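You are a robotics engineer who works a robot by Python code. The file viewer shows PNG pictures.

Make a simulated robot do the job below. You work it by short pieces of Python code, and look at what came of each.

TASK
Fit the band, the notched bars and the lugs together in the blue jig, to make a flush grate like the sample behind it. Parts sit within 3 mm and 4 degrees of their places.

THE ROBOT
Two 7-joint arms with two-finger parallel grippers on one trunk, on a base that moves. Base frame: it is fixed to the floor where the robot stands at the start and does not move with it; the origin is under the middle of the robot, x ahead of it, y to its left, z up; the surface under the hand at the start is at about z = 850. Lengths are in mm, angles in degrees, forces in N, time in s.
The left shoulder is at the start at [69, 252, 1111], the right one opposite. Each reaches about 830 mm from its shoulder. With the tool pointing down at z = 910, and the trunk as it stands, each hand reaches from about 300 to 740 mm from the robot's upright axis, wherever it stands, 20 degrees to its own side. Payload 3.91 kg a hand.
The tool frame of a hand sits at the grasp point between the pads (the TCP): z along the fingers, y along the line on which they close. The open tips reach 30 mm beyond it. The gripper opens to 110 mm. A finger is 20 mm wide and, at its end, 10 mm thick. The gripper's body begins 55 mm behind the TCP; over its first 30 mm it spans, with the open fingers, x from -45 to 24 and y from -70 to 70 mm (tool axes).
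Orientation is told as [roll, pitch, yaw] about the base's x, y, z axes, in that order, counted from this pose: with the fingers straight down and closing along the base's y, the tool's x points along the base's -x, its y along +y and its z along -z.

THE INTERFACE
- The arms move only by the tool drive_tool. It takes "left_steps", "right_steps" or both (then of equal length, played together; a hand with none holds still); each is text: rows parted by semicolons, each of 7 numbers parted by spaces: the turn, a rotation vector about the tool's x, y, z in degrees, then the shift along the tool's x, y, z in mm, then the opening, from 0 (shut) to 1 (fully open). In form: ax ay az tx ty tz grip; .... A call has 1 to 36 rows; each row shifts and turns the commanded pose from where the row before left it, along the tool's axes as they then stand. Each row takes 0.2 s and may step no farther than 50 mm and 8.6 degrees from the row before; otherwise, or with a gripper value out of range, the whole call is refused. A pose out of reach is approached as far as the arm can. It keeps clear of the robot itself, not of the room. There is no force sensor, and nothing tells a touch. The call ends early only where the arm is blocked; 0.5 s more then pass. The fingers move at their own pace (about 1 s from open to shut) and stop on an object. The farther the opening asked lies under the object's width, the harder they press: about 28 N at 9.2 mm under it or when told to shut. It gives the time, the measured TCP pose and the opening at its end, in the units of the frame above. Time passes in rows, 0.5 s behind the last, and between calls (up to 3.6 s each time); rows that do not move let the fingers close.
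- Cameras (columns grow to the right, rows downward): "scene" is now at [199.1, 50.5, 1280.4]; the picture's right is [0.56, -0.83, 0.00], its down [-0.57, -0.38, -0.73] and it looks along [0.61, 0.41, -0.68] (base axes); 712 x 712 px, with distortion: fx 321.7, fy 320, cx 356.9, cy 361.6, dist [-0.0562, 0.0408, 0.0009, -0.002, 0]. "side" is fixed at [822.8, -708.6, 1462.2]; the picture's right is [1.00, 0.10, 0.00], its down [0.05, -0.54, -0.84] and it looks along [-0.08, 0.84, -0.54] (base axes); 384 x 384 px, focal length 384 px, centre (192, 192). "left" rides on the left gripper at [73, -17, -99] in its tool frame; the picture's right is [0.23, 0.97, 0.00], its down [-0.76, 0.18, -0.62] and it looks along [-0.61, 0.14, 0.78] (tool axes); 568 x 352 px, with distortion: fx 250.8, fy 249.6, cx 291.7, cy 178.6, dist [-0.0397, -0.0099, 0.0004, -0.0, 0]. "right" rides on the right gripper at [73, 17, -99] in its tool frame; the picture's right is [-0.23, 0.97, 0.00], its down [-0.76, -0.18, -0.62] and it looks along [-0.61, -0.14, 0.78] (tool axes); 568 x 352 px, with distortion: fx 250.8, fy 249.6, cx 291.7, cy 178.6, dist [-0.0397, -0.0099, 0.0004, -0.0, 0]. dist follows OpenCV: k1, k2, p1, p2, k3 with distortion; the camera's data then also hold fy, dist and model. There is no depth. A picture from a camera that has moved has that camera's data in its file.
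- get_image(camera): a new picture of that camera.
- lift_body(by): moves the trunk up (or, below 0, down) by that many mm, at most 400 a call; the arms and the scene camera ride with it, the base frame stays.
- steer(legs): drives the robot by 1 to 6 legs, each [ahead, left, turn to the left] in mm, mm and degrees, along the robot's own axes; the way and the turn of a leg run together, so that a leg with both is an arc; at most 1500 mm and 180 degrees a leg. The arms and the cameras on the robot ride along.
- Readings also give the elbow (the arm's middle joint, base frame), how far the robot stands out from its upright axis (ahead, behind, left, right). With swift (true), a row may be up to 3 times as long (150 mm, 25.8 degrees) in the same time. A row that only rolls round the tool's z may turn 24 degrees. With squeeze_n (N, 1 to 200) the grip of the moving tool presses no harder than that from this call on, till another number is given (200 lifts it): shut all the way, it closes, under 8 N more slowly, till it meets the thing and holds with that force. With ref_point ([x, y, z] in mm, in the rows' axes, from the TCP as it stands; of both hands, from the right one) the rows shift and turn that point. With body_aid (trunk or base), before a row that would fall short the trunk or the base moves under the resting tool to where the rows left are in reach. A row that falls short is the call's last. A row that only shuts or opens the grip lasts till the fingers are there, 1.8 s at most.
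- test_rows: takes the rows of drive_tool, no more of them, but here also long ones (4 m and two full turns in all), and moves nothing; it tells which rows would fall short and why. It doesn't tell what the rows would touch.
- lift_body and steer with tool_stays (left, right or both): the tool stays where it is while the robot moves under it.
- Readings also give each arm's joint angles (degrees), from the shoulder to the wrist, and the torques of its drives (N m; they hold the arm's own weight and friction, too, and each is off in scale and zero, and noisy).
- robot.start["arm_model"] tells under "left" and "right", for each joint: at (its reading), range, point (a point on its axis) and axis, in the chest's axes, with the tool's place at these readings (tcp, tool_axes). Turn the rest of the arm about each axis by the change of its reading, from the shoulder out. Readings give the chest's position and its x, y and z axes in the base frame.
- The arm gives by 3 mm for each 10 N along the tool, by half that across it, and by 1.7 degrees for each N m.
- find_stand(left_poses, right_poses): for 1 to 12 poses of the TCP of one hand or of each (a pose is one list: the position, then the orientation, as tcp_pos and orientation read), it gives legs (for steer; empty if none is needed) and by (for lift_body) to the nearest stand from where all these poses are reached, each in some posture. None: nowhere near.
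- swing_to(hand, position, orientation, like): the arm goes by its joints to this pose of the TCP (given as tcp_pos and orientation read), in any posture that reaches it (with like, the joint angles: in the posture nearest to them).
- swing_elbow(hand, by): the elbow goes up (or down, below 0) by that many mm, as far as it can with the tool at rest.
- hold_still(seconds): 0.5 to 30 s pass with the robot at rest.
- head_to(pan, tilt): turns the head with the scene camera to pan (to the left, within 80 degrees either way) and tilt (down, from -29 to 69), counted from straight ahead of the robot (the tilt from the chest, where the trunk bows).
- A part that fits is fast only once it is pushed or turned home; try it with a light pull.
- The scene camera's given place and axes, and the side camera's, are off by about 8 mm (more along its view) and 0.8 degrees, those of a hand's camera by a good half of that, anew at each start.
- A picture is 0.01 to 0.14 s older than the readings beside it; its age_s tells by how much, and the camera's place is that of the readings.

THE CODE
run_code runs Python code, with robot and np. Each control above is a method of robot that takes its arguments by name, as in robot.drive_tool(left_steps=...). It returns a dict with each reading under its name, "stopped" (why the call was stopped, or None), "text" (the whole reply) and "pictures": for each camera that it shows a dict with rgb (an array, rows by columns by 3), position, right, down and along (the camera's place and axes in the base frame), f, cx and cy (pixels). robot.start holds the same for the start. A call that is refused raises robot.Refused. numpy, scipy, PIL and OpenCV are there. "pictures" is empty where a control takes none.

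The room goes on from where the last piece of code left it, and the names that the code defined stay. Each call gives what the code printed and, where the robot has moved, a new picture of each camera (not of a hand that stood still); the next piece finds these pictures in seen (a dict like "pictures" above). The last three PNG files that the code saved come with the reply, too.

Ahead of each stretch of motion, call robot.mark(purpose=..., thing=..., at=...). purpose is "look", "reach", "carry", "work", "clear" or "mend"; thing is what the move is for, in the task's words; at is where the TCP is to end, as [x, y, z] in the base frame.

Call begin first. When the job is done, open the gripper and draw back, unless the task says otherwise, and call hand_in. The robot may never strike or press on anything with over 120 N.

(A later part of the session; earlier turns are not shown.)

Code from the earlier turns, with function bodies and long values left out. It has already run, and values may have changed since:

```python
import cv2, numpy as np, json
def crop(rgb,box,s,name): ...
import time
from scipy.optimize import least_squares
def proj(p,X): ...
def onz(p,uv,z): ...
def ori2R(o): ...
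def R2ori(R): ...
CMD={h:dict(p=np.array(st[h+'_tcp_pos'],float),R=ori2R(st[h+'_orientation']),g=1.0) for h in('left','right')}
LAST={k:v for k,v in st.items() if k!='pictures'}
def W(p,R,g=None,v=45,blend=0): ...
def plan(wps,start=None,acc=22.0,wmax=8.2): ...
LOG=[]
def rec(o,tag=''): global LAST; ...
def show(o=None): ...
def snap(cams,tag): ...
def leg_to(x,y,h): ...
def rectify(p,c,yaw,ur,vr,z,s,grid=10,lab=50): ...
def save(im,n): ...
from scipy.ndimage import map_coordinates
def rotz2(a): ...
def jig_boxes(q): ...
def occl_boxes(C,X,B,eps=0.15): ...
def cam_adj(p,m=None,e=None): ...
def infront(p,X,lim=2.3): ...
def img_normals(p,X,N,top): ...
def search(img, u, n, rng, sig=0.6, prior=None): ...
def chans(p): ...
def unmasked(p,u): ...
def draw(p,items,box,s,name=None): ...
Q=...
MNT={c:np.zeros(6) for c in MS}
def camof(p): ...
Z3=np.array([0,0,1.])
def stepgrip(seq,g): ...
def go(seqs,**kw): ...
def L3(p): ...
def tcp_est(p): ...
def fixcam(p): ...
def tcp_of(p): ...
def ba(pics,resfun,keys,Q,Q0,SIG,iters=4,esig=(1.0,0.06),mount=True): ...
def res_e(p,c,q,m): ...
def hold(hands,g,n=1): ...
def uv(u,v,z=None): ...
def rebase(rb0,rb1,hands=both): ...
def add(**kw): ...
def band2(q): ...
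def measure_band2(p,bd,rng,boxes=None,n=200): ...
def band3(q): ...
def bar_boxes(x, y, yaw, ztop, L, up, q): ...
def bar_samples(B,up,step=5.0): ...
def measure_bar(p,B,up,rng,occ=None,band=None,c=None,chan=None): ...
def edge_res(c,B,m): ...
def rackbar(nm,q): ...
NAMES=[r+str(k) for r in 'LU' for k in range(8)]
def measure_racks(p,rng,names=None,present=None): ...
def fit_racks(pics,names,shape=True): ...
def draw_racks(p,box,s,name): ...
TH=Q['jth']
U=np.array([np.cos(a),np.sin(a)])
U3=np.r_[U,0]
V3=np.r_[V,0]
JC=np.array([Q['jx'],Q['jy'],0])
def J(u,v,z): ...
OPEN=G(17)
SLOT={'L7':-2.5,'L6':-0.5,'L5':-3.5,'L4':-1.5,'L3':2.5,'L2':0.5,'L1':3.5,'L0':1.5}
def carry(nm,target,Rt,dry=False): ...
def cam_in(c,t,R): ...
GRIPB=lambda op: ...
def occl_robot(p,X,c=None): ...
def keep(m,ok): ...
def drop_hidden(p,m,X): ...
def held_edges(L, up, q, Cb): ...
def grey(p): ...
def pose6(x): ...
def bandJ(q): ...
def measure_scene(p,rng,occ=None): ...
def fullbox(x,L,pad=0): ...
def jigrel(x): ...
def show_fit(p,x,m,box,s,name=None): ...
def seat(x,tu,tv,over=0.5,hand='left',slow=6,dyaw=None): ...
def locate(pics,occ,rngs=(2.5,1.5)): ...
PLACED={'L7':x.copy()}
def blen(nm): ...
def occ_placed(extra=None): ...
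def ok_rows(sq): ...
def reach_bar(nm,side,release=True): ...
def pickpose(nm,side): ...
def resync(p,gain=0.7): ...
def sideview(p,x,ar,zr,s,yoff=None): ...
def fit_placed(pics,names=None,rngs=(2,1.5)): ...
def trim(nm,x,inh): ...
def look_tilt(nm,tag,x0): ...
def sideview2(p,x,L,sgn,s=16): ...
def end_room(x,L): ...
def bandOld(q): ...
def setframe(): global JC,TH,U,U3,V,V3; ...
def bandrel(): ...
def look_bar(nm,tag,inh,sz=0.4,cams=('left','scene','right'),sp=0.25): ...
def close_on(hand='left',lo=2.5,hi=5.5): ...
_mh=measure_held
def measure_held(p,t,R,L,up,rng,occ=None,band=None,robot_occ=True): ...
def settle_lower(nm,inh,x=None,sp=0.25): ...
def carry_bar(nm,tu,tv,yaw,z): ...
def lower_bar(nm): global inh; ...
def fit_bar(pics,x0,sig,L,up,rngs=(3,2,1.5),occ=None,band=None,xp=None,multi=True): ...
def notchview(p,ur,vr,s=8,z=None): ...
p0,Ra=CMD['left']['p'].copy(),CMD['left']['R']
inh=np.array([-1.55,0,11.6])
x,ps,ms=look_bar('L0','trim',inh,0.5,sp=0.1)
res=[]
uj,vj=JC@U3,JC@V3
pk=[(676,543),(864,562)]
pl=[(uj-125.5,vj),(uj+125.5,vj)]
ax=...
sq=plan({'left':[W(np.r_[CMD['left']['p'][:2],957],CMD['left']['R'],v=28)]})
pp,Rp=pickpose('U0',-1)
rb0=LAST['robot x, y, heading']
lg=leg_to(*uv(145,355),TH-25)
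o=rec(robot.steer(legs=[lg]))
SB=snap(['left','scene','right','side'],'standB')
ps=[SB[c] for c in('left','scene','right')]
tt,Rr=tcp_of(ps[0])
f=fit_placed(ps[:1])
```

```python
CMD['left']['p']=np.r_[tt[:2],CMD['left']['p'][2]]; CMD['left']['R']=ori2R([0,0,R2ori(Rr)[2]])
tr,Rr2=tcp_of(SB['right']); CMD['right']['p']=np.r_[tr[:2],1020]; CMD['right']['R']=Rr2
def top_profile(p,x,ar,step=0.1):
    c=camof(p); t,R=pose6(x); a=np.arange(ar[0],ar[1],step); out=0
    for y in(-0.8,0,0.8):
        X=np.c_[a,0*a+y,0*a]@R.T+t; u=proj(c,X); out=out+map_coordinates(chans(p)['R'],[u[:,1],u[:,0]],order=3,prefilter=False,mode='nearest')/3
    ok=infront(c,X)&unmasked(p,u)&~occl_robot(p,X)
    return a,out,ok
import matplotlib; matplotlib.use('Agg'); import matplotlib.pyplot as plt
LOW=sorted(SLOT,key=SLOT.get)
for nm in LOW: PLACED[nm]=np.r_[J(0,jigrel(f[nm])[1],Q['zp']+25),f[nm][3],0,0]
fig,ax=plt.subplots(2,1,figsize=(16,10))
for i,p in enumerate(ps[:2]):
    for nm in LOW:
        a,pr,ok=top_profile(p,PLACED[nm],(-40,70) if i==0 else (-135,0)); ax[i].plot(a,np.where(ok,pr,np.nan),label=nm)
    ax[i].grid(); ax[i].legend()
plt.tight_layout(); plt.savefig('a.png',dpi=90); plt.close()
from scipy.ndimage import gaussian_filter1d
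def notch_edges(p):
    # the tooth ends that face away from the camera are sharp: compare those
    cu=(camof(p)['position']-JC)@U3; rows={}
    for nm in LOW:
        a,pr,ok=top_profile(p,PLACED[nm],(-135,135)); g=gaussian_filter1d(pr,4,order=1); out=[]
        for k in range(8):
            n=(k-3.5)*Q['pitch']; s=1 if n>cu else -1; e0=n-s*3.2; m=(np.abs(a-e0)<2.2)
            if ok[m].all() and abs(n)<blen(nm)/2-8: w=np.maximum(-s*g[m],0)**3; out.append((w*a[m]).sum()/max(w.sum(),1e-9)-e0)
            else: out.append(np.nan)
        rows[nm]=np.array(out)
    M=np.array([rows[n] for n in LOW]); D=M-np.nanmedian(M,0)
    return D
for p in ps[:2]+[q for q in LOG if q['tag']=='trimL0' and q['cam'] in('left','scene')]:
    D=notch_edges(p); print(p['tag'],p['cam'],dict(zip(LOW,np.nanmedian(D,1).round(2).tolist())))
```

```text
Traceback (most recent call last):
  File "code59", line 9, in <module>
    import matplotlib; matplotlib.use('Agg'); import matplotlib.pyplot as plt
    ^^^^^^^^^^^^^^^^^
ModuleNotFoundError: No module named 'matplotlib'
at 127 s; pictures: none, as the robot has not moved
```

```python
import warnings; warnings.filterwarnings('ignore')
LOW=sorted(SLOT,key=SLOT.get)
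for nm in LOW: PLACED[nm]=np.r_[J(0,jigrel(f[nm])[1],Q['zp']+25),f[nm][3],0,0]
from scipy.ndimage import gaussian_filter1d
def notch_edges(p):
    cu=(camof(p)['position']-JC)@U3; rows={}
    for nm in LOW:
        a,pr,ok=top_profile(p,PLACED[nm],(-135,135)); g=gaussian_filter1d(pr,4,order=1); out=[]
        for k in range(8):
            n=(k-3.5)*Q['pitch']; s=1 if n>cu else -1; e0=n-s*3.2; m=(np.abs(a-e0)<2.4)
            if ok[m].all() and abs(n)<blen(nm)/2-8: w=np.maximum(-s*g[m],0)**3; out.append((w*a[m]).sum()/max(w.sum(),1e-9)-e0)
            else: out.append(np.nan)
        rows[nm]=np.array(out)
    M=np.array([rows[n] for n in LOW]); D=M-np.nanmedian(M,0)
    return D,M
for p in ps[:2]+[q for q in LOG if q['tag'] in('trimL0','downL0') and q['cam'] in('left','scene')]:
    D,M=notch_edges(p); print(p['tag'],p['cam'],dict(zip(LOW,np.nanmedian(D,1).round(2).tolist())))
print(notch_edges(ps[0])[1]); print(notch_edges(ps[1])[1])
```

```text
standB left {'L5': -0.09, 'L7': -0.06, 'L4': 0.4, 'L6': 0.0, 'L2': -0.42, 'L0': 1.21, 'L3': 0.36, 'L1': -0.41}
standB scene {'L5': -0.09, 'L7': -0.04, 'L4': 0.4, 'L6': -0.04, 'L2': -0.25, 'L0': 0.56, 'L3': 0.12, 'L1': -0.38}
downL0 left {'L5': 0.0, 'L7': 0.29, 'L4': 0.34, 'L6': -0.37, 'L2': -0.57, 'L0': 0.62, 'L3': 0.19, 'L1': -0.13}
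downL0 scene {'L5': -0.02, 'L7': 0.0, 'L4': 0.4, 'L6': -0.14, 'L2': -0.18, 'L0': 1.3, 'L3': 0.12, 'L1': -0.43}
trimL0 left {'L5': 0.0, 'L7': 0.63, 'L4': 0.57, 'L6': -0.03, 'L2': -0.28, 'L0': -0.01, 'L3': 0.64, 'L1': -0.28}
trimL0 scene {'L5': -0.12, 'L7': -0.08, 'L4': 0.35, 'L6': -0.07, 'L2': -0.24, 'L0': 0.39, 'L3': 0.1, 'L1': -0.38}
[[  nan   nan -0.5  -0.28 -0.36  0.02 -0.31   nan]
 [  nan   nan -0.31 -0.13 -0.18 -0.31 -0.56 -0.47]
 [  nan   nan   nan  0.8   0.35  0.23 -0.35 -0.34]
 [  nan   nan   nan -0.13 -0.06 -0.32   nan   nan]
 [  nan   nan   nan -1.03 -0.38 -0.71 -0.37 -0.82]
 [  nan   nan   nan   nan  1.04  1.04  0.93   nan]
 [  nan   nan   nan   nan  0.49 -0.03 -0.01 -0.03]
 [  nan   nan   nan   nan -0.53 -0.42 -1.06   nan]]
[[  nan -0.83 -0.99 -0.63 -0.84 -0.82 -0.66   nan]
 [-0.75 -0.79 -0.97 -0.69 -0.47 -0.7  -0.72   nan]
 [-0.34 -0.47 -0.73 -0.1   0.13 -0.11 -0.3    nan]
 [-0.95 -0.85 -0.7  -0.4  -0.57   nan   nan   nan]
 [-0.94 -0.99 -0.93 -0.94 -1.22   nan   nan   nan]
 [-0.2  -0.19  0.07 -0.16 -0.1   0.21   nan   nan]
 [-0.62 -0.53 -0.75 -0.66  0.05 -0.41   nan   nan]
 [  nan -1.15 -0.97 -1.08 -1.12 -0.87 -1.16   nan]]
at 127 s; pictures: none, as the robot has not moved
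```

```python
UP=NAMES[8:]
cand=[p for p in LOG if p['cam'] in('left','scene') and 'e' in p and p['tag'] in('start','stand1','bandhover','bandover','banddown','astrideL7','standB')]
for p in cand:
    if p['tag']=='standB':
        p['present']=set(UP)
        if p['cam']=='scene': p['polys']+=[[[0,130],[370,130],[370,320],[270,320],[260,290],[100,296],[45,320],[0,365]]]; p.pop('mask',None)
    measure_racks(p,1.5,names=UP)
def rack2(x,q):
    q=dict(q); a=np.radians(x[2]-90)
    for k in range(8): q[f'U{k}x']=x[0]+k*x[3]*np.cos(a); q[f'U{k}y']=x[1]+k*x[3]*np.sin(a); q[f'U{k}a']=x[2]
    for c in range(4): q['L%d'%c]=x[4+c]
    return q
cs={id(p):camof(p) for p in cand}
def f_(x):
    q=rack2(x,Q); Bs={nm:rackbar(nm,q) for nm in UP}
    return np.concatenate([edge_res(cs[id(p)],Bs[nm],m)/0.5 for p in cand for nm,m in p.get('mr',{}).items() if nm in UP])
s=least_squares(f_,[Q['U0x'],Q['U0y'],Q['U0a'],26.9,Q['L0'],Q['L1'],Q['L2'],Q['L3']],loss='cauchy'); print(s.x,s.x[:2]@rotz2(TH),s.x[2]-TH-90)
q=rack2(s.x,Q)
for nm in UP:
    for k in 'xya': Q[nm+k]=q[nm+k]
    print(nm,np.array([Q[nm+'x'],Q[nm+'y']])@rotz2(TH),end=' ')
print()
USLOT={'U0':3.5,'U1':0.5,'U2':2.5,'U3':1.5,'U4':-0.5,'U5':-3.5,'U6':-2.5,'U7':-1.5}
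pp,Rp=pickpose('U0',-1)
sq=plan({'left':[W(pp+48*Z3,Rp,blend=14),W(pp,Rp,v=15)]}); sq['left']=stepgrip(sq['left'],OPEN); ok_rows(sq)
robot.mark(purpose='reach',thing='notched bar',at=L3(pp)); o=go(sq)
SA=snap(['left','scene'],'astrideU0'); p=SA['left']; fixcam(p); c=camof(p); it=[]
for nm in UP[:5]:
    xx=np.r_[Q[nm+'x'],Q[nm+'y'],Q['rz'],Q[nm+'a'],0,0]; t,R=pose6(xx); E=held_edges(blen(nm),False,Q,cam_in(c,t,R)['position']); X=E[:,:3]@R.T+t; it.append((proj(c,X[infront(c,X)]),(255,0,0)))
draw(p,it,(220,0,568,250),4,'a.png');
```

```text
[595.23 631.02 102.91  26.96 326.1  309.53 274.61 209.86] [676.02 543.59] 5.039533149507307
U0 [676.02 543.59] U1 [702.87 545.96] U2 [729.73 548.32] U3 [756.59 550.69] U4 [783.44 553.06] U5 [810.3  555.43] U6 [837.15 557.8 ] U7 [864.01 560.17] 
left 13 rows t= 129.7 cmd [595.2 631.  896. ] read-cmd [ 0.1  3.1 -2. ] [ 0.17  0.14 -0.01] open 16.8 q [105.0, 79.3, -79.5, 120.4, 86.2, -88.7, -19.9]
at 130 s; pictures: scene, left, side, a.png
```

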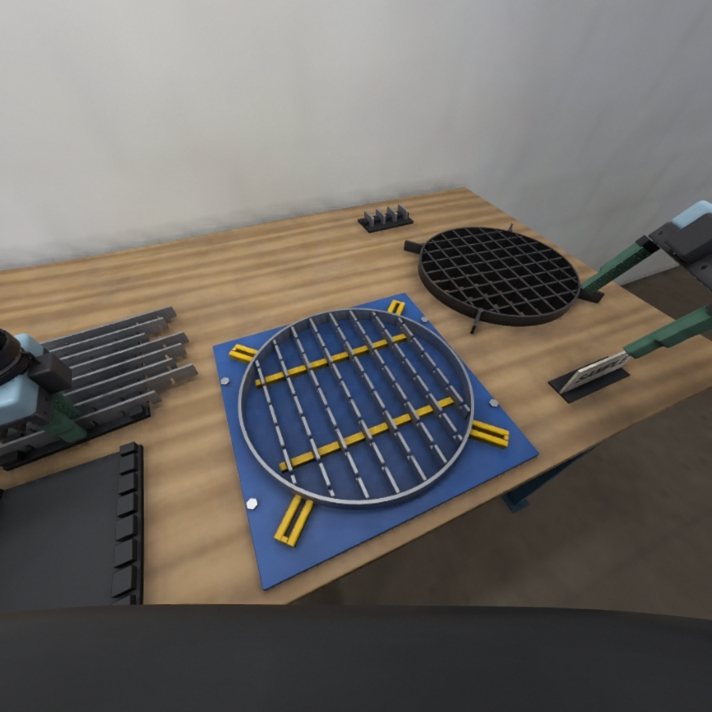

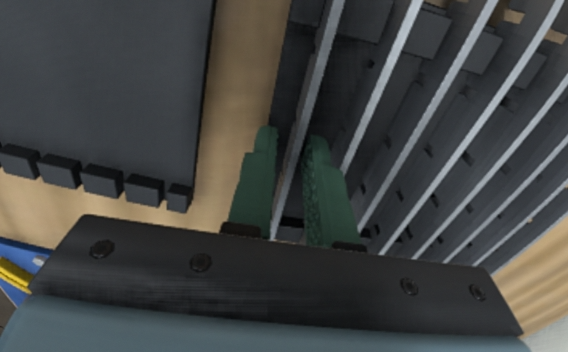

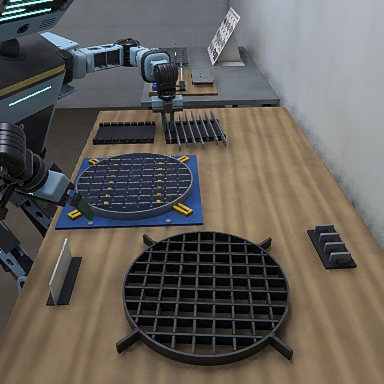

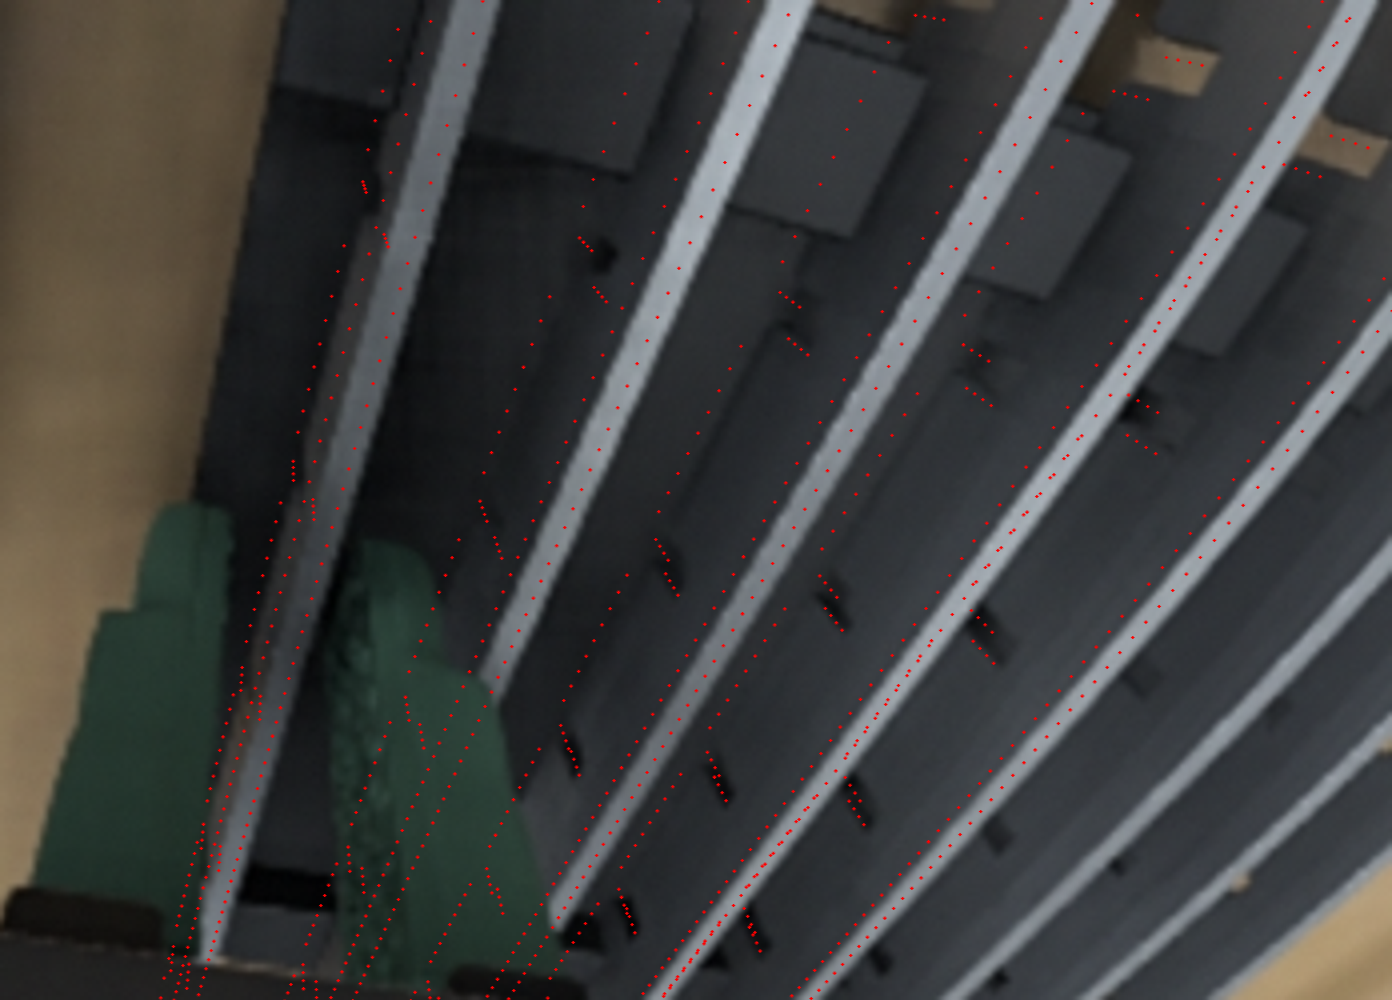

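```python
def rack_frame(r): 
    if r=='L': return np.r_[uv(417.5,553.3)],TH+90.0,26.96
    return np.array([Q['U0x'],Q['U0y']]),Q['U0a'],26.96
def cam_from_bar(p,nm,xx):
    # move the camera so that the fitted bar lands on its model place
    x0=np.r_[Q[nm+'x'],Q[nm+'y'],Q['rz'],Q[nm+'a'],0,0]; p['e']=p.get('e',np.zeros(6)).copy(); p['e'][:3]+=x0[:3]-xx[:3]
ims=[]
for tag in('astrideL5','astrideL1'):
    p=[q for q in LOG if q['tag']==tag and q['cam']=='left'][0]; nm=tag[-2:]; p.pop('e',None)
    xx,s_,ms=fit_bar([p],np.r_[Q[nm+'x'],Q[nm+'y'],Q['rz'],Q[nm+'a'],0,0],[1.5,1.5,1.0,0.1,0.05,0.5],blen(nm),True,rngs=(4,2.5,1.5)); cam_from_bar(p,nm,xx); print(p['e'])
    ims.append(np.clip(rectify(camof(p),(Q[nm+'x'],Q[nm+'y']),Q[nm+'a'],(-95,95),(-60,60),870,5.5,grid=10,lab=10 if False else 50)*2.0,0,255).astype(np.uint8))
save(np.hstack(ims),'a.png')
p=SA['left']; nm='U0'
save(np.clip(rectify(camof(p),(Q[nm+'x'],Q[nm+'y']),Q[nm+'a']-180,(-100,95),(-20,130),870,5.5,grid=10)*2.0,0,255).astype(np.uint8),'b.png')
```

```text
[-2.18 -2.14 -0.18  0.    0.    0.  ]
[-0.59 -1.48  0.07  0.    0.    0.  ]
at 130 s; pictures: a.png, b.png
```

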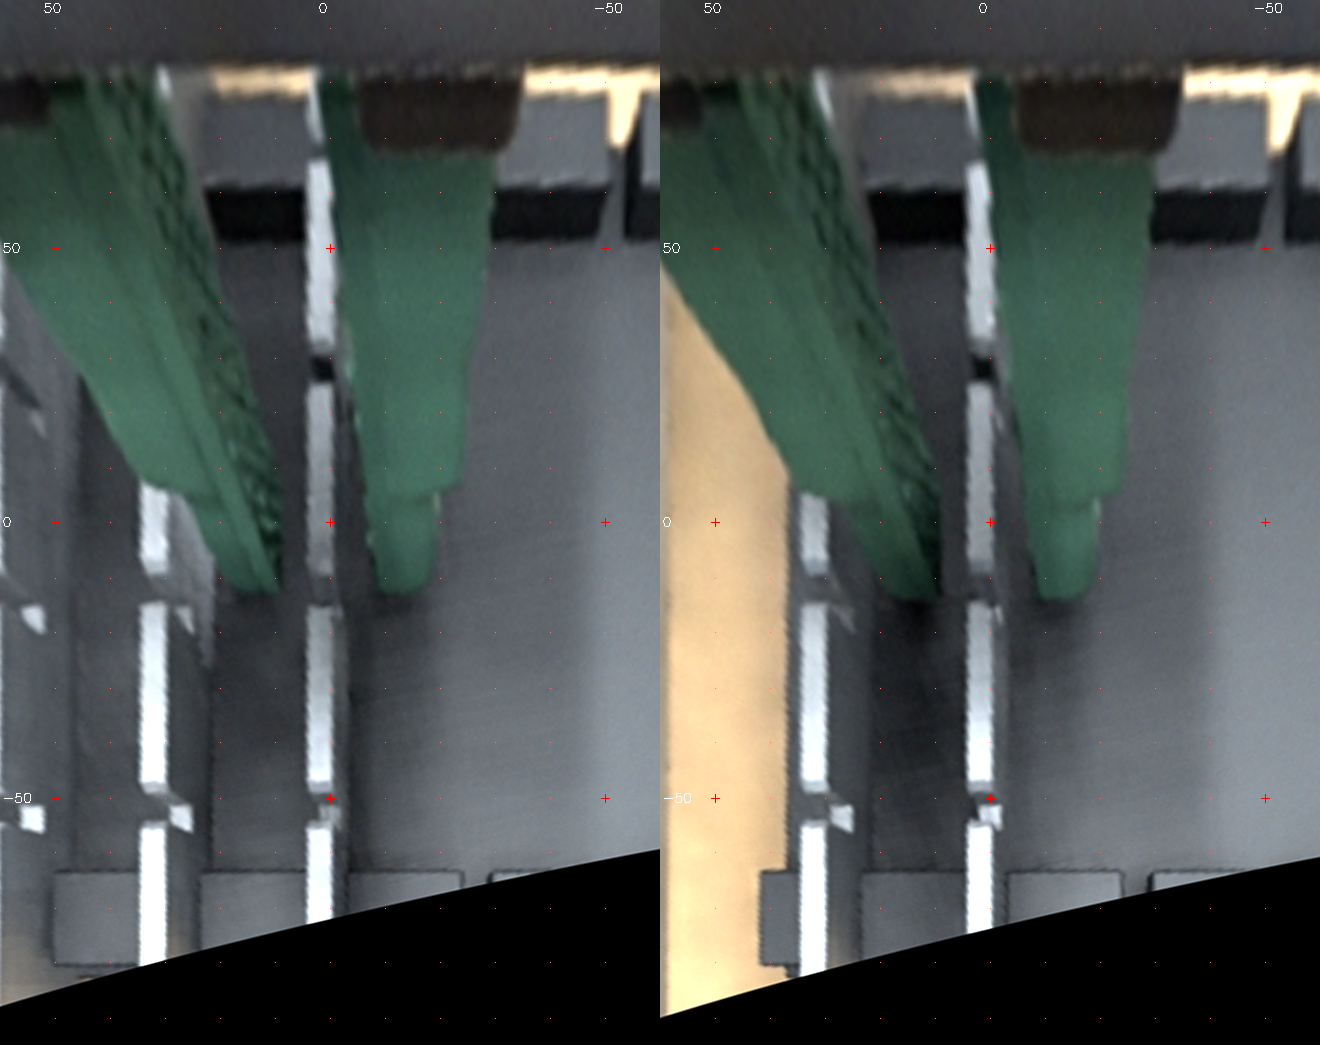

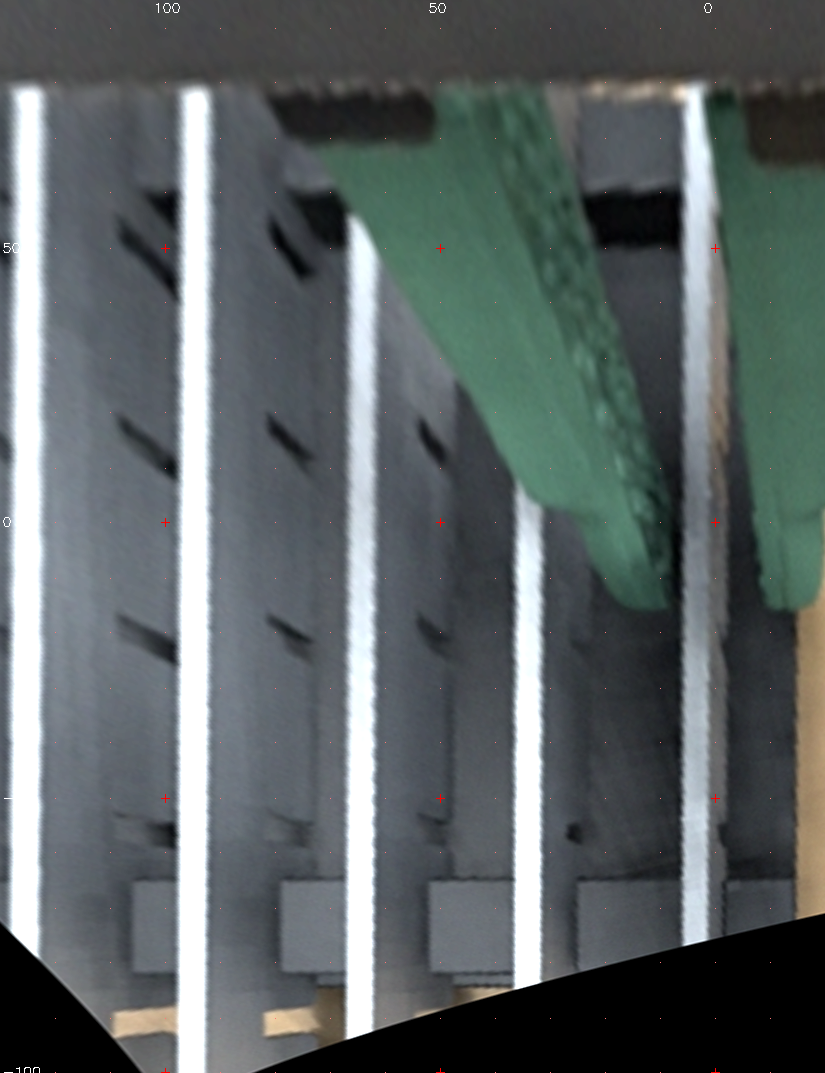

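```python
RAIL=dict(near=63.5,far=63.5,z=868.0)
def rail_samples(r,p):
    o,ang,sp=rack_frame(r); a=np.array([np.cos(np.radians(ang)),np.sin(np.radians(ang)),0]); b=np.array([a[1],-a[0],0]); o=np.r_[o,RAIL['z']]
    sn=np.sign((camof(p)['position']-o)@a); S=[]
    for k in range(-1,8):
        for t in(np.arange(5,23,2.5) if 0<=k<7 else ([5,7.5] if k==7 else [19.5,22])):
            for s,kind in((sn,0),(-sn,1)): S.append(np.r_[o+b*(k*sp+t),a*s,kind])
    return np.array(S)
def rail_pts(S): return S[:,:3]+S[:,3:6]*np.where(S[:,6:7]==0,RAIL['near'],RAIL['far'])
def measure_rails(p,r,present,rng):
    c=camof(p); S=rail_samples(r,p); X=rail_pts(S); occ=np.vstack([fullbox(np.r_[Q[n+'x'],Q[n+'y'],Q['rz'],Q[n+'a']],blen(n),0.8) for n in present])
    ok=infront(c,X)&~occl_boxes(c['position'],X,occ,0); S,X=S[ok],X[ok]
    u,n=img_normals(c,X,-S[:,3:6],np.ones(len(S),bool)); ok=unmasked(p,u); S,u,n=S[ok],u[ok],n[ok]
    off,sr=search(chans(p)['Y'],u,n,rng); good=sr>2.5
    return S[good],(u+off[:,None]*n)[good],n[good],off[good]
for tag in('astrideL6','astrideL5','astrideL4','astrideL3','astrideL2','astrideL1','astrideL0'):
    p=[q for q in LOG if q['tag']==tag and q['cam']=='left'][0]; nm=tag[-2:]; p.pop('e',None)
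    xx,s_,ms=fit_bar([p],np.r_[Q[nm+'x'],Q[nm+'y'],Q['rz'],Q[nm+'a'],0,0],[1.5,1.5,1.0,0.1,0.05,0.5],blen(nm),True,rngs=(4,2.5,1.5)); cam_from_bar(p,nm,xx)
    S,e,n,off=measure_rails(p,'L',[f'L{k}' for k in range(int(nm[1])+1)],3)
    A=((onz(camof(p),e,RAIL['z'])-S[:,:3])*S[:,3:6]).sum(1)
    print(tag,[(int((S[:,6]==k).sum()),round(np.median(A[S[:,6]==k]),2),round(np.std(A[S[:,6]==k]),2)) for k in(0,1)])
def locate_in_rack(p,r,present):
    p['e']=np.zeros(6); sg=np.array([1.5,1.5,1.2,0.07,0.07,0.1])
    for rng in(6,4,2.5,1.5):
        mr=measure_rails(p,r,present,rng); mb={}
        full={n:fullbox(np.r_[Q[n+'x'],Q[n+'y'],Q['rz'],Q[n+'a']],blen(n)) for n in present}
        for n in sorted(present)[:4]: mb[n]=measure_bar(p,rackbar(n,dict(Q,bw=4.15)),r=='L',rng,occ=np.vstack([full[o] for o in present if o!=n]) if len(present)>1 else None)
        Bs={n:rackbar(n,dict(Q,bw=4.15)) for n in mb}
        def f(e):
            c=cam_adj(p,MNT[p['cam']],e)
            return np.concatenate([((proj(c,rail_pts(mr[0]))-mr[1])*mr[2]).sum(1)/0.5]+[edge_res(c,Bs[n],mb[n])/0.7 for n in mb]+[e/sg])
        s=least_squares(f,p['e'],loss='soft_l1' if rng>3 else 'cauchy'); p['e']=s.x
    k=mr[0][:,6]; rr=s.fun[:len(k)]*0.5
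    return [(int((k==j).sum()),round(float(np.median(rr[k==j])),2)) for j in(0,1)],round(float(np.median(abs(s.fun))),2),mr
p=SA['left']; a_,b_,mr=locate_in_rack(p,'U',UP); tt,Rr=tcp_of(p)
print(a_,b_,p['e'],'inh',Rr.T@(np.r_[Q['U0x'],Q['U0y'],Q['rz']]-tt),'tcp-cmd',tt-CMD['left']['p'])
draw(p,[(proj(camof(p),rail_pts(mr[0])),(0,255,0)),(mr[1],(255,0,0))],(220,0,568,250),4,'a.png');
```

```text
astrideL6 [(28, np.float64(63.76), np.float64(0.09)), (13, np.float64(62.92), np.float64(0.4))]
astrideL5 [(29, np.float64(63.73), np.float64(0.08)), (22, np.float64(63.29), np.float64(0.27))]
astrideL4 [(31, np.float64(63.58), np.float64(0.07)), (29, np.float64(63.11), np.float64(0.28))]
astrideL3 [(32, np.float64(63.63), np.float64(0.13)), (33, np.float64(63.19), np.float64(0.32))]
astrideL2 [(25, np.float64(63.82), np.float64(0.06)), (34, np.float64(62.92), np.float64(0.27))]
astrideL1 [(19, np.float64(63.52), np.float64(0.04)), (45, np.float64(63.02), np.float64(0.24))]
astrideL0 [(16, np.float64(63.78), np.float64(0.07)), (43, np.float64(63.19), np.float64(0.25))]
[(22, 0.07), (13, 0.15)] 0.2 [-1.03 -1.48 -0.7  -0.16 -0.02  0.06] inh [-1.23  0.87  9.98] tcp-cmd [-1.09  1.01 -2.92]
at 130 s; pictures: a.png
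```

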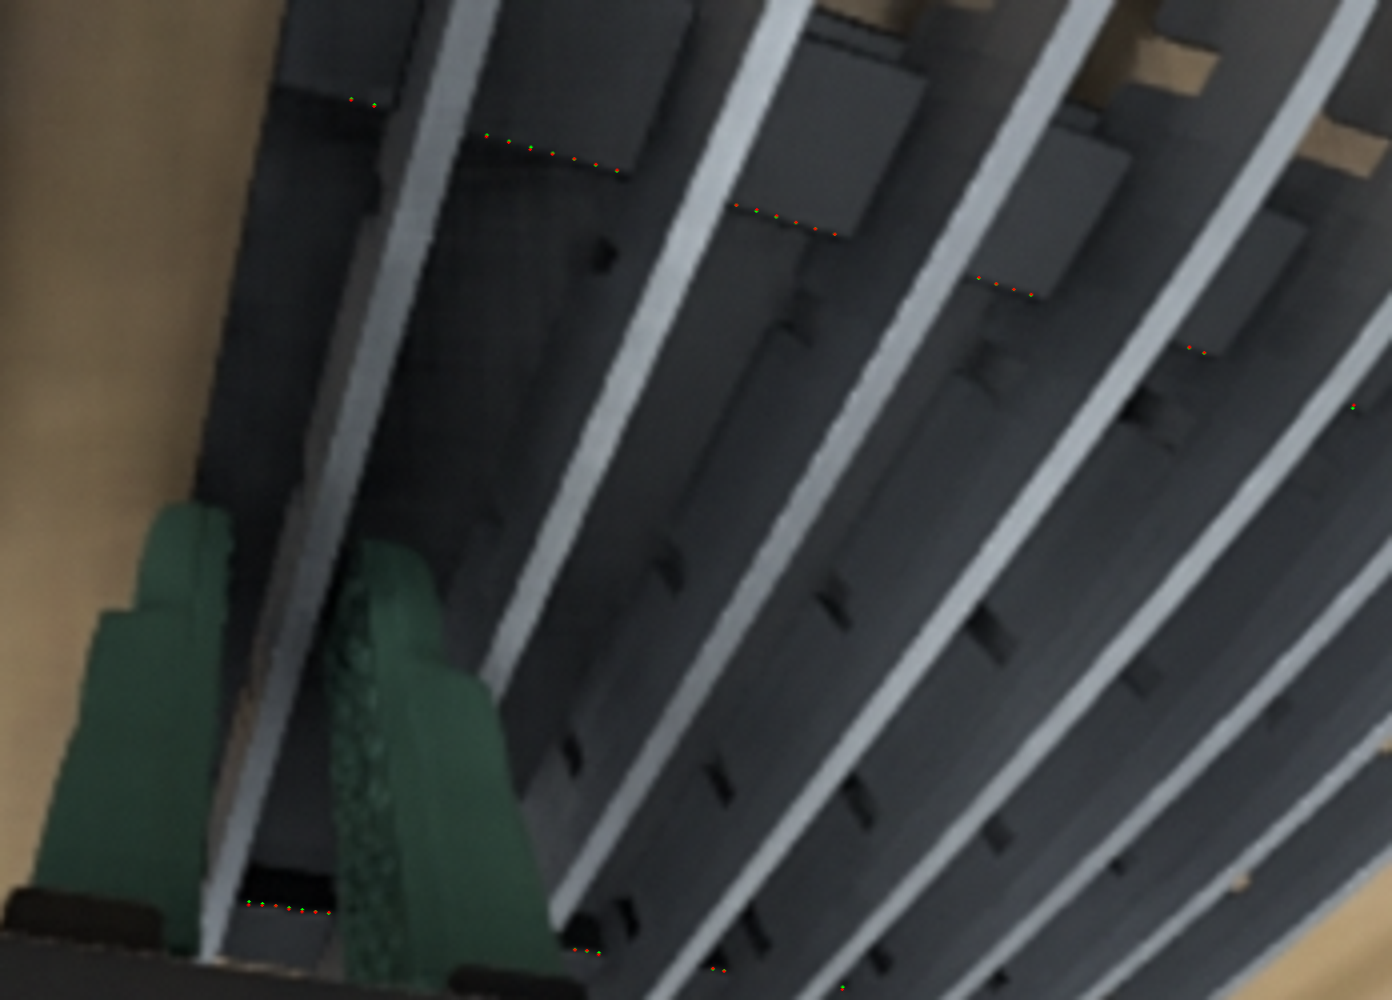

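```python
RAIL.update(near=63.69,far=63.09)
a_,b_,mr=locate_in_rack(p,'U',UP); tt,Rr=tcp_of(p); inh=Rr.T@(np.r_[Q['U0x'],Q['U0y'],Q['rz']]-tt); print(a_,b_,inh)
CMD['left']['p']=CMD['left']['p']+[-0.5,0.5,-2.3]; ZPICK=893.5
UT=0.05
def utarget(nm): return USLOT[nm]*Q['pitch']+UT-np.sign(USLOT[nm])*(0.3 if abs(USLOT[nm])>2 else 0)
nm='U0'
carry_bar(nm,utarget(nm),0-inh[0],-90,913+inh[2])
x,ps,ms=look_bar(nm,'hover',inh,cams=('left','scene'))
show_fit(ps[0],x,ms[0],(100,0,520,250),3.3,'a.png'); crop(ps[1]['rgb'],(230,280,450,410),6,'b.png'); show_fit(ps[1],x,ms[1],(230,280,450,410),6,'c.png');
```

```text
[(22, 0.1), (13, 0.21)] 0.23 [-1.38  0.83  9.89]
left 1 rows t= 130.7 cmd [594.7 631.5 893.7] read-cmd [0.9 2.6 0.5] [ 0.17  0.14 -0.01] open 3.5 q [105.1, 79.3, -79.4, 120.4, 86.2, -88.7, -19.8]
left 16 rows t= 134.1 cmd [678.3 261.8 922.9] read-cmd [1.2 1.3 1.1] [0.18 0.13 0.13] open 3.5 q [115.8, 13.5, -83.8, 70.2, 85.1, -94.1, -9.4]
hover U0 rel [125.89  -0.26  28.19   0.1   -0.1   -0.19] sd [0.37 0.14 0.26 0.14 0.2  0.38] prior [125.97  -0.87  28.97   0.15   0.1   -0.05] [(147, 0.71), (969, 0.22)] [49, 107] tcp-cmd [ 0.79 -0.79 -1.1 ] room [1.13 0.03] band [0.31 0.35]
at 134 s; pictures: scene, left, side, a.png, b.png, c.png
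```

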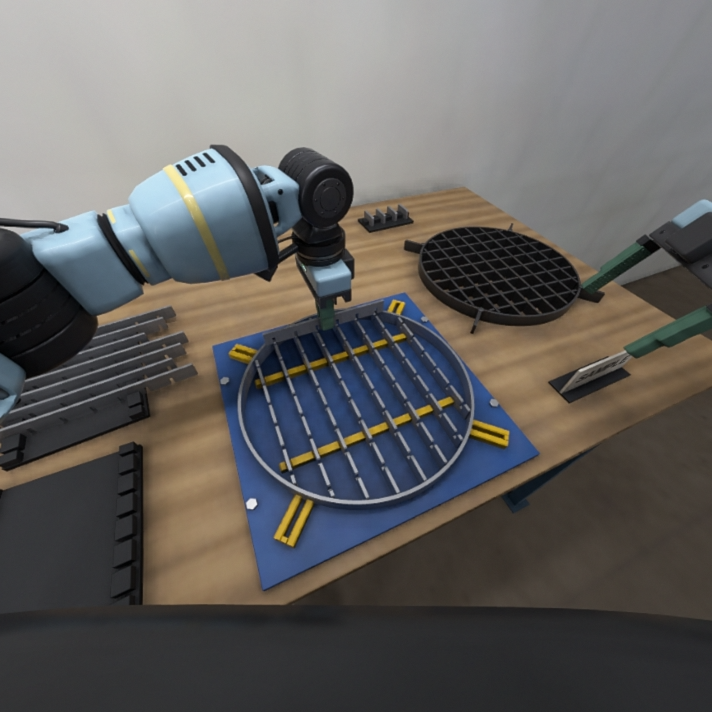

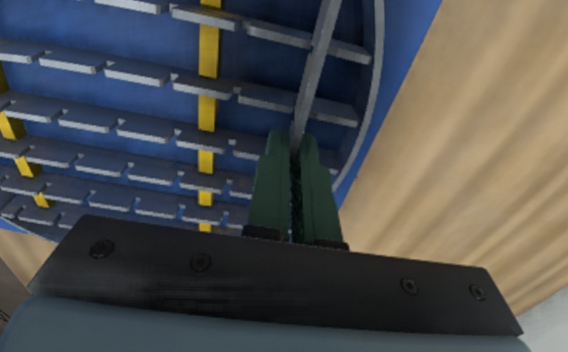

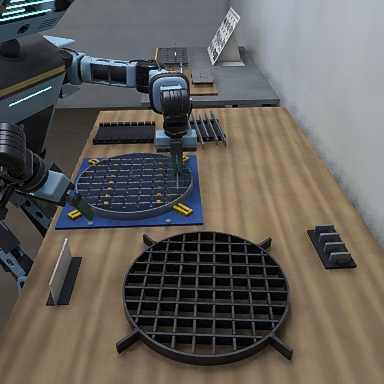

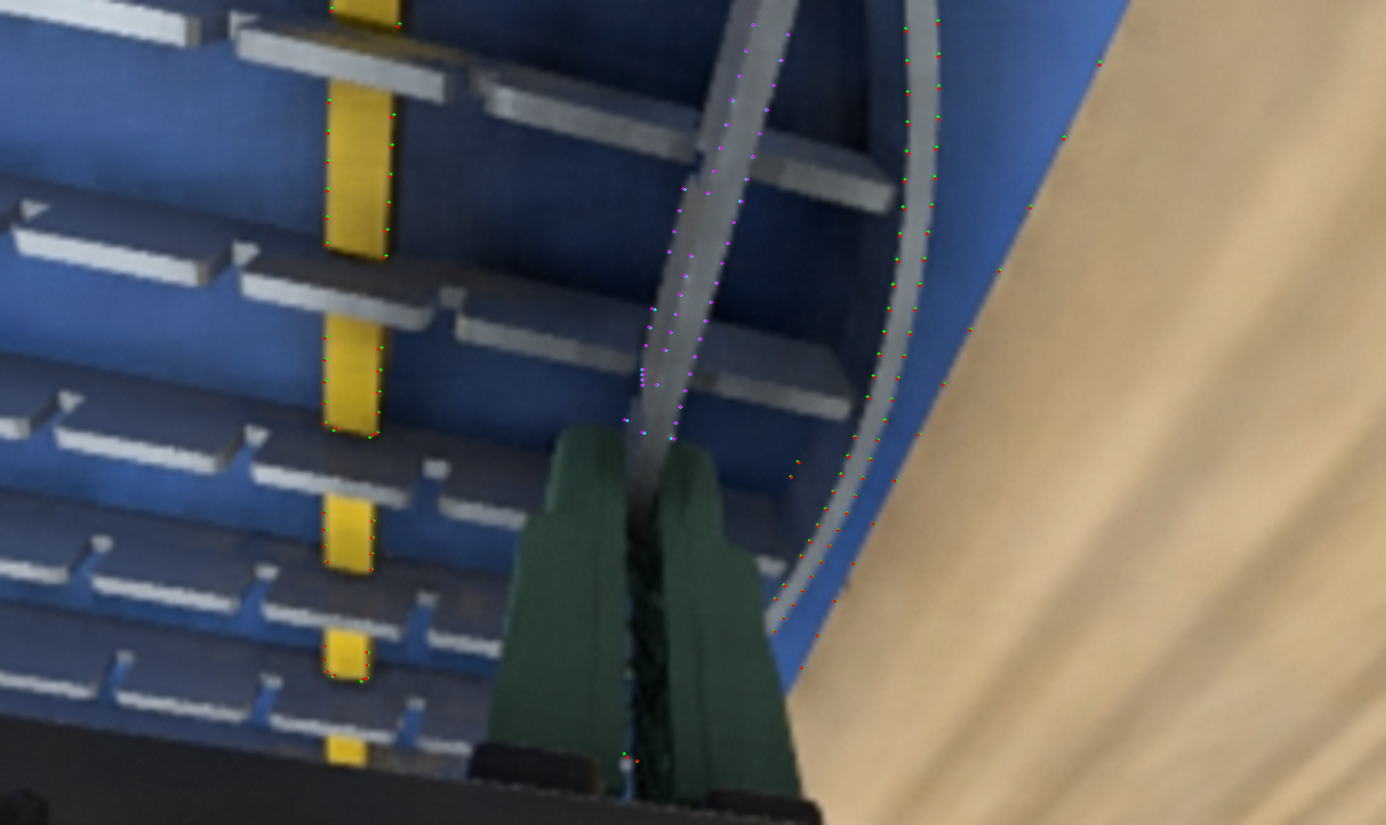

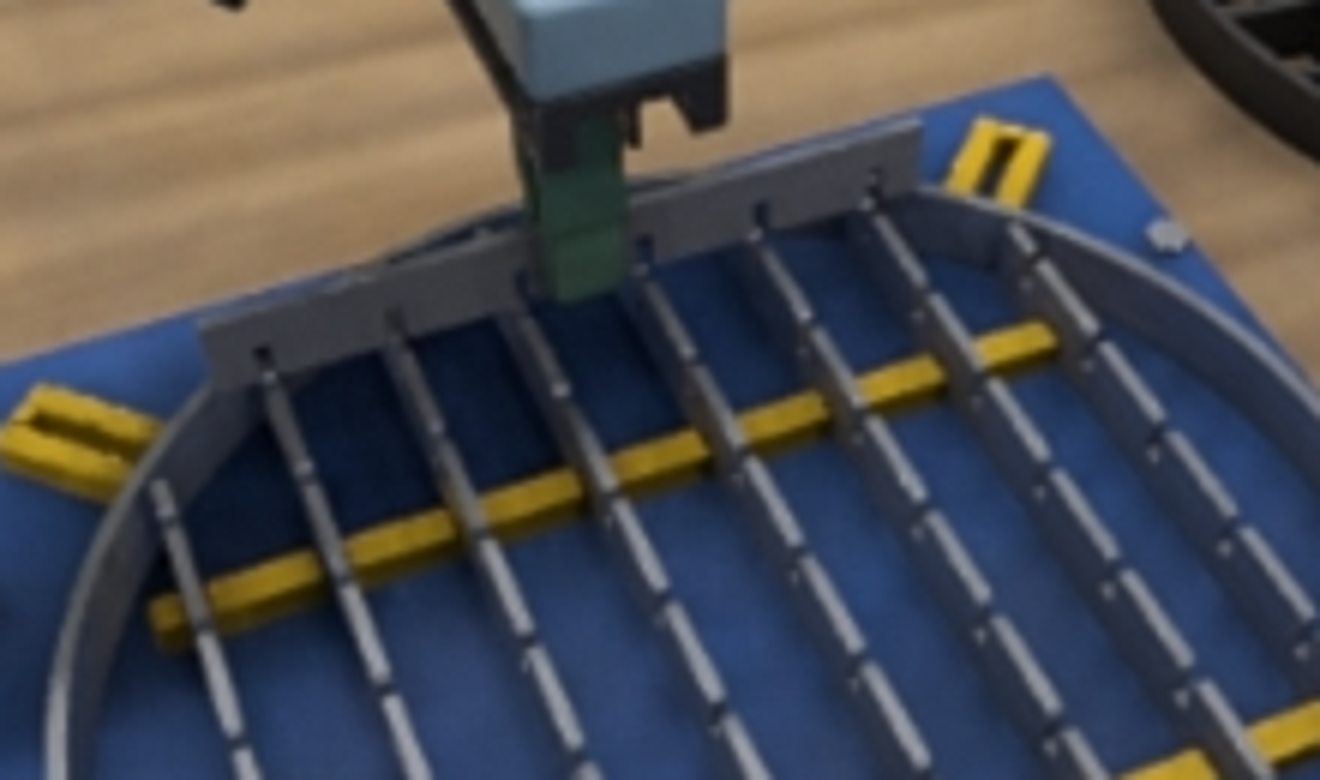

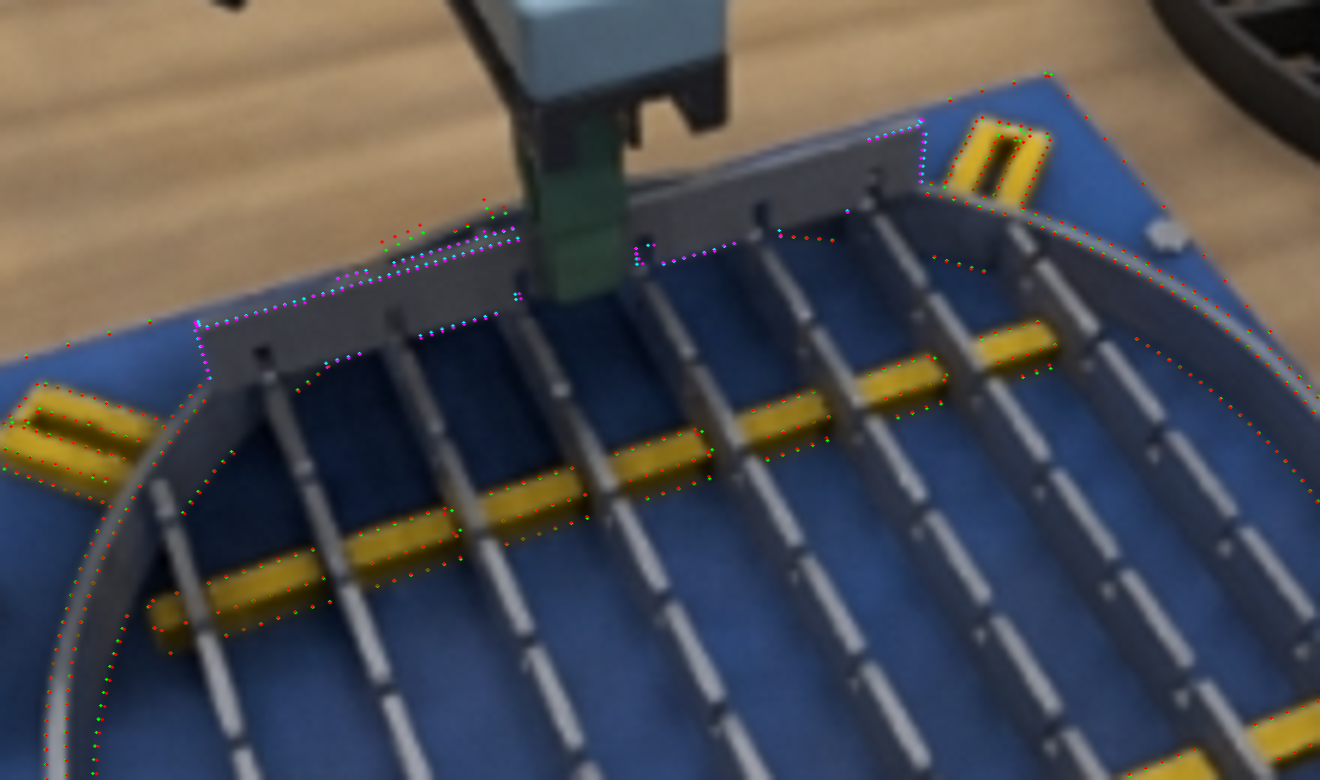

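```python
def pl_pose(nm,q):
    xy=np.array([q['jx'],q['jy']])+rotz2(q['jth'])@[q[nm+'pu'],q[nm+'pv']]
    return np.r_[xy,q['zp']+25,q['jth']+q[nm+'pa']-(90 if nm[0]=='U' else 0),0,0]
def register(nm,x):
    r=jigrel(x); add(**{nm+'pu':(r[0],0.5),nm+'pv':(r[1],0.5),nm+'pa':(r[3],0.2)}); PLACED[nm]=pl_pose(nm,Q)
UEST=dict(L5=-0.1,L7=-0.05,L4=0.4,L6=-0.05,L2=-0.25,L0=0.55,L3=0.12,L1=-0.38)
for nm in LOW: x_=PLACED[nm].copy(); x_[:2]+=UEST[nm]*U; register(nm,x_)
def measure_placed(p,rng,held=None):
    p['extra']={}
    for nm in PLACED:
        t,R=pose6(pl_pose(nm,Q)); occ=[fullbox(PLACED[o],blen(o),0) for o in PLACED if o!=nm and o[0]==nm[0]]+([held] if held is not None else [])
        m=_mh(p,t,R,blen(nm),nm[0]=='L',rng,np.vstack(occ) if occ else None,bandJ(Q))
        if len(m[0])==0: continue
        k=m[0][:,9]; ok=(k<=1)|((k==3)&(nm[0]=='L')); X=m[0][:,:3]
        cb=cam_in(camof(p),t,R)['position']
        ok&=(k!=3)|((cb[0]-X[:,0])*m[0][:,6]>12)      # only tooth ends that face away from the camera
        Xw=X@R.T+t
        for o in PLACED:
            if o[0]!=nm[0]: t2,R2=pose6(PLACED[o]); ok&=np.abs((Xw-t2)@R2[:,1])>5.5
        m=keep(m,ok)
        if len(m[0])<4: continue
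        def fn(c,q,mm,nm=nm,m=m):
            t,R=pose6(pl_pose(nm,q)); X=m[0][:,:3]-m[0][:,6:9]*np.where(m[0][:,9:10]==3,q['chb'],0)
            return ((proj(c,X@R.T+t)-m[1])*m[2]).sum(1)/np.where(m[0][:,9]==3,0.7,0.8)
        fn.m=m; p['extra'][nm]=fn
add(chb=(0.3,0.4))
def locate2(pics,held=None,rngs=(2.5,1.5),sig=0.15,free=(),shape=False):
    occ=occ_placed(held); keys=['b4x','b4y']+[nm+k for nm in PLACED for k in('pu','pv','pa')]+(['chb'] if shape else [])
    q0=dict(Q); sg={k:(sig*0.3 if k.endswith('pa') else sig)*(4 if k[:2] in free else 1) for k in keys}; sg['chb']=0.5
    for rng in rngs:
        for p in pics: measure_scene(p,rng,occ); measure_placed(p,rng,held)
        sd,stats,sda=ba(pics,res_e,keys,Q,q0,sg,iters=2,mount=False)
        for nm in PLACED: PLACED[nm]=pl_pose(nm,Q)
    return stats,sda[len(keys):len(keys)+3].round(2)
def plc(): print('  '.join('%s(%.2f %.2f %.2f)'%(nm,Q[nm+'pu']-(0 if nm[0]=='L' else USLOT[nm]*Q['pitch']),Q[nm+'pv']-(SLOT[nm]*Q['pitch'] if nm[0]=='L' else 0),Q[nm+'pa']) for nm in LOW+sorted([n for n in PLACED if n[0]=='U'],key=USLOT.get)),'band',bandrel())
fixcam(SA['scene'])
t0=time.time(); print(locate2([SB['left'],SB['scene'],SA['scene']],None,sig=0.4,shape=True),Q['chb'],time.time()-t0); plc()
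def look_up(nm,tag,inh,ps=None,sp=0.2,sz=0.4,free=()):
    if ps is None: S=snap(('left','scene'),tag+nm); ps=[S['left'],S['scene']]
    for p in ps: fixcam(p)
    def prior():
        tt,Rr=tcp_of(ps[0]); e=R2ori(Rr); return np.r_[tt+Rr@[inh[0],0,inh[2]],e[2],e[1],e[0]]
    st_=locate2(ps,fullbox(prior(),blen(nm),1),free=free)
    occ=np.vstack([jig_boxes(Q)[1:],occ_placed()])
    x,s_,ms=fit_bar(ps,prior(),[0.3,0.2,sz,0.12,sp,0.3],blen(nm),False,band=bandJ(Q),occ=occ,multi=False,rngs=(2,1.5))
    xs,ss,_=fit_bar(ps[1:],prior(),[2,0.3,sz,0.12,sp,0.3],blen(nm),False,band=bandJ(Q),occ=occ,multi=False,rngs=(2,1.5))
    rr=lambda x:(jigrel(x)-[USLOT[nm]*Q['pitch'],0,0,0,0,0]).round(2)
    print(tag,nm,'rel',rr(x),'sd',s_,'\n   prior',rr(prior()),'scene v',rr(xs)[1],round(ss[0],2),st_,'tcp-cmd',tcp_of(ps[0])[0]-CMD['left']['p'],'room',np.array(end_room(x,blen(nm))))
    return x,ps,ms
x,ps,ms=look_up('U0','hover',inh,ps=ps); plc()
def show2(p,x,m,box,s,name):
    c=camof(p); it=[]
    for nm,fn in p['extra'].items(): t,R=pose6(PLACED[nm]); it+=[(proj(c,fn.m[0][:,:3]@R.T+t),(0,255,0)),(fn.m[1],(255,0,0))]
    t,R=pose6(x); it+=[(proj(c,m[0][:,:3]@R.T+t),(0,255,255)),(m[1],(255,0,255))] if len(m[0]) else []
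    q=dict(p); q['rgb']=np.clip(p['rgb']*1.4,0,255).astype(np.uint8); draw(q,it,box,s,name)
show2(ps[0],x,ms[0],(100,0,520,250),3.3,'a.png')
```

```text
([(1108, 0.24), (1895, 0.17), (2325, 0.16)], array([0.19, 0.18, 0.1 ])) 0.13224160762619633 2.3385119438171387
L5(-0.10 0.22 0.03)  L7(-0.08 -0.34 -0.10)  L4(0.36 0.05 -0.19)  L6(-0.05 -0.44 -0.04)  L2(-0.39 0.34 -0.05)  L0(0.63 -0.31 -0.04)  L3(0.11 -0.16 -0.03)  L1(-0.45 0.08 -0.06) band [0.15 0.25]
hover U0 rel [ 0.31 -0.42 28.3   0.1  -0.07 -0.11] sd [0.25 0.1  0.25 0.09 0.16 0.26] 
   prior [ 0.36 -0.46 29.19  0.11  0.06 -0.01] scene v -0.37 0.5 ([(616, 0.37), (2108, 0.17)], array([0.17, 0.15, 0.16])) tcp-cmd [ 0.67 -0.38 -0.89] room [1.2  0.01]
L5(-0.09 0.24 0.02)  L7(-0.08 -0.25 -0.10)  L4(0.35 0.11 -0.18)  L6(-0.06 -0.43 -0.03)  L2(-0.36 0.32 -0.03)  L0(0.64 -0.37 -0.05)  L3(0.09 -0.14 -0.03)  L1(-0.45 0.07 -0.06) band [0.36 0.26]
at 134 s; pictures: a.png
```

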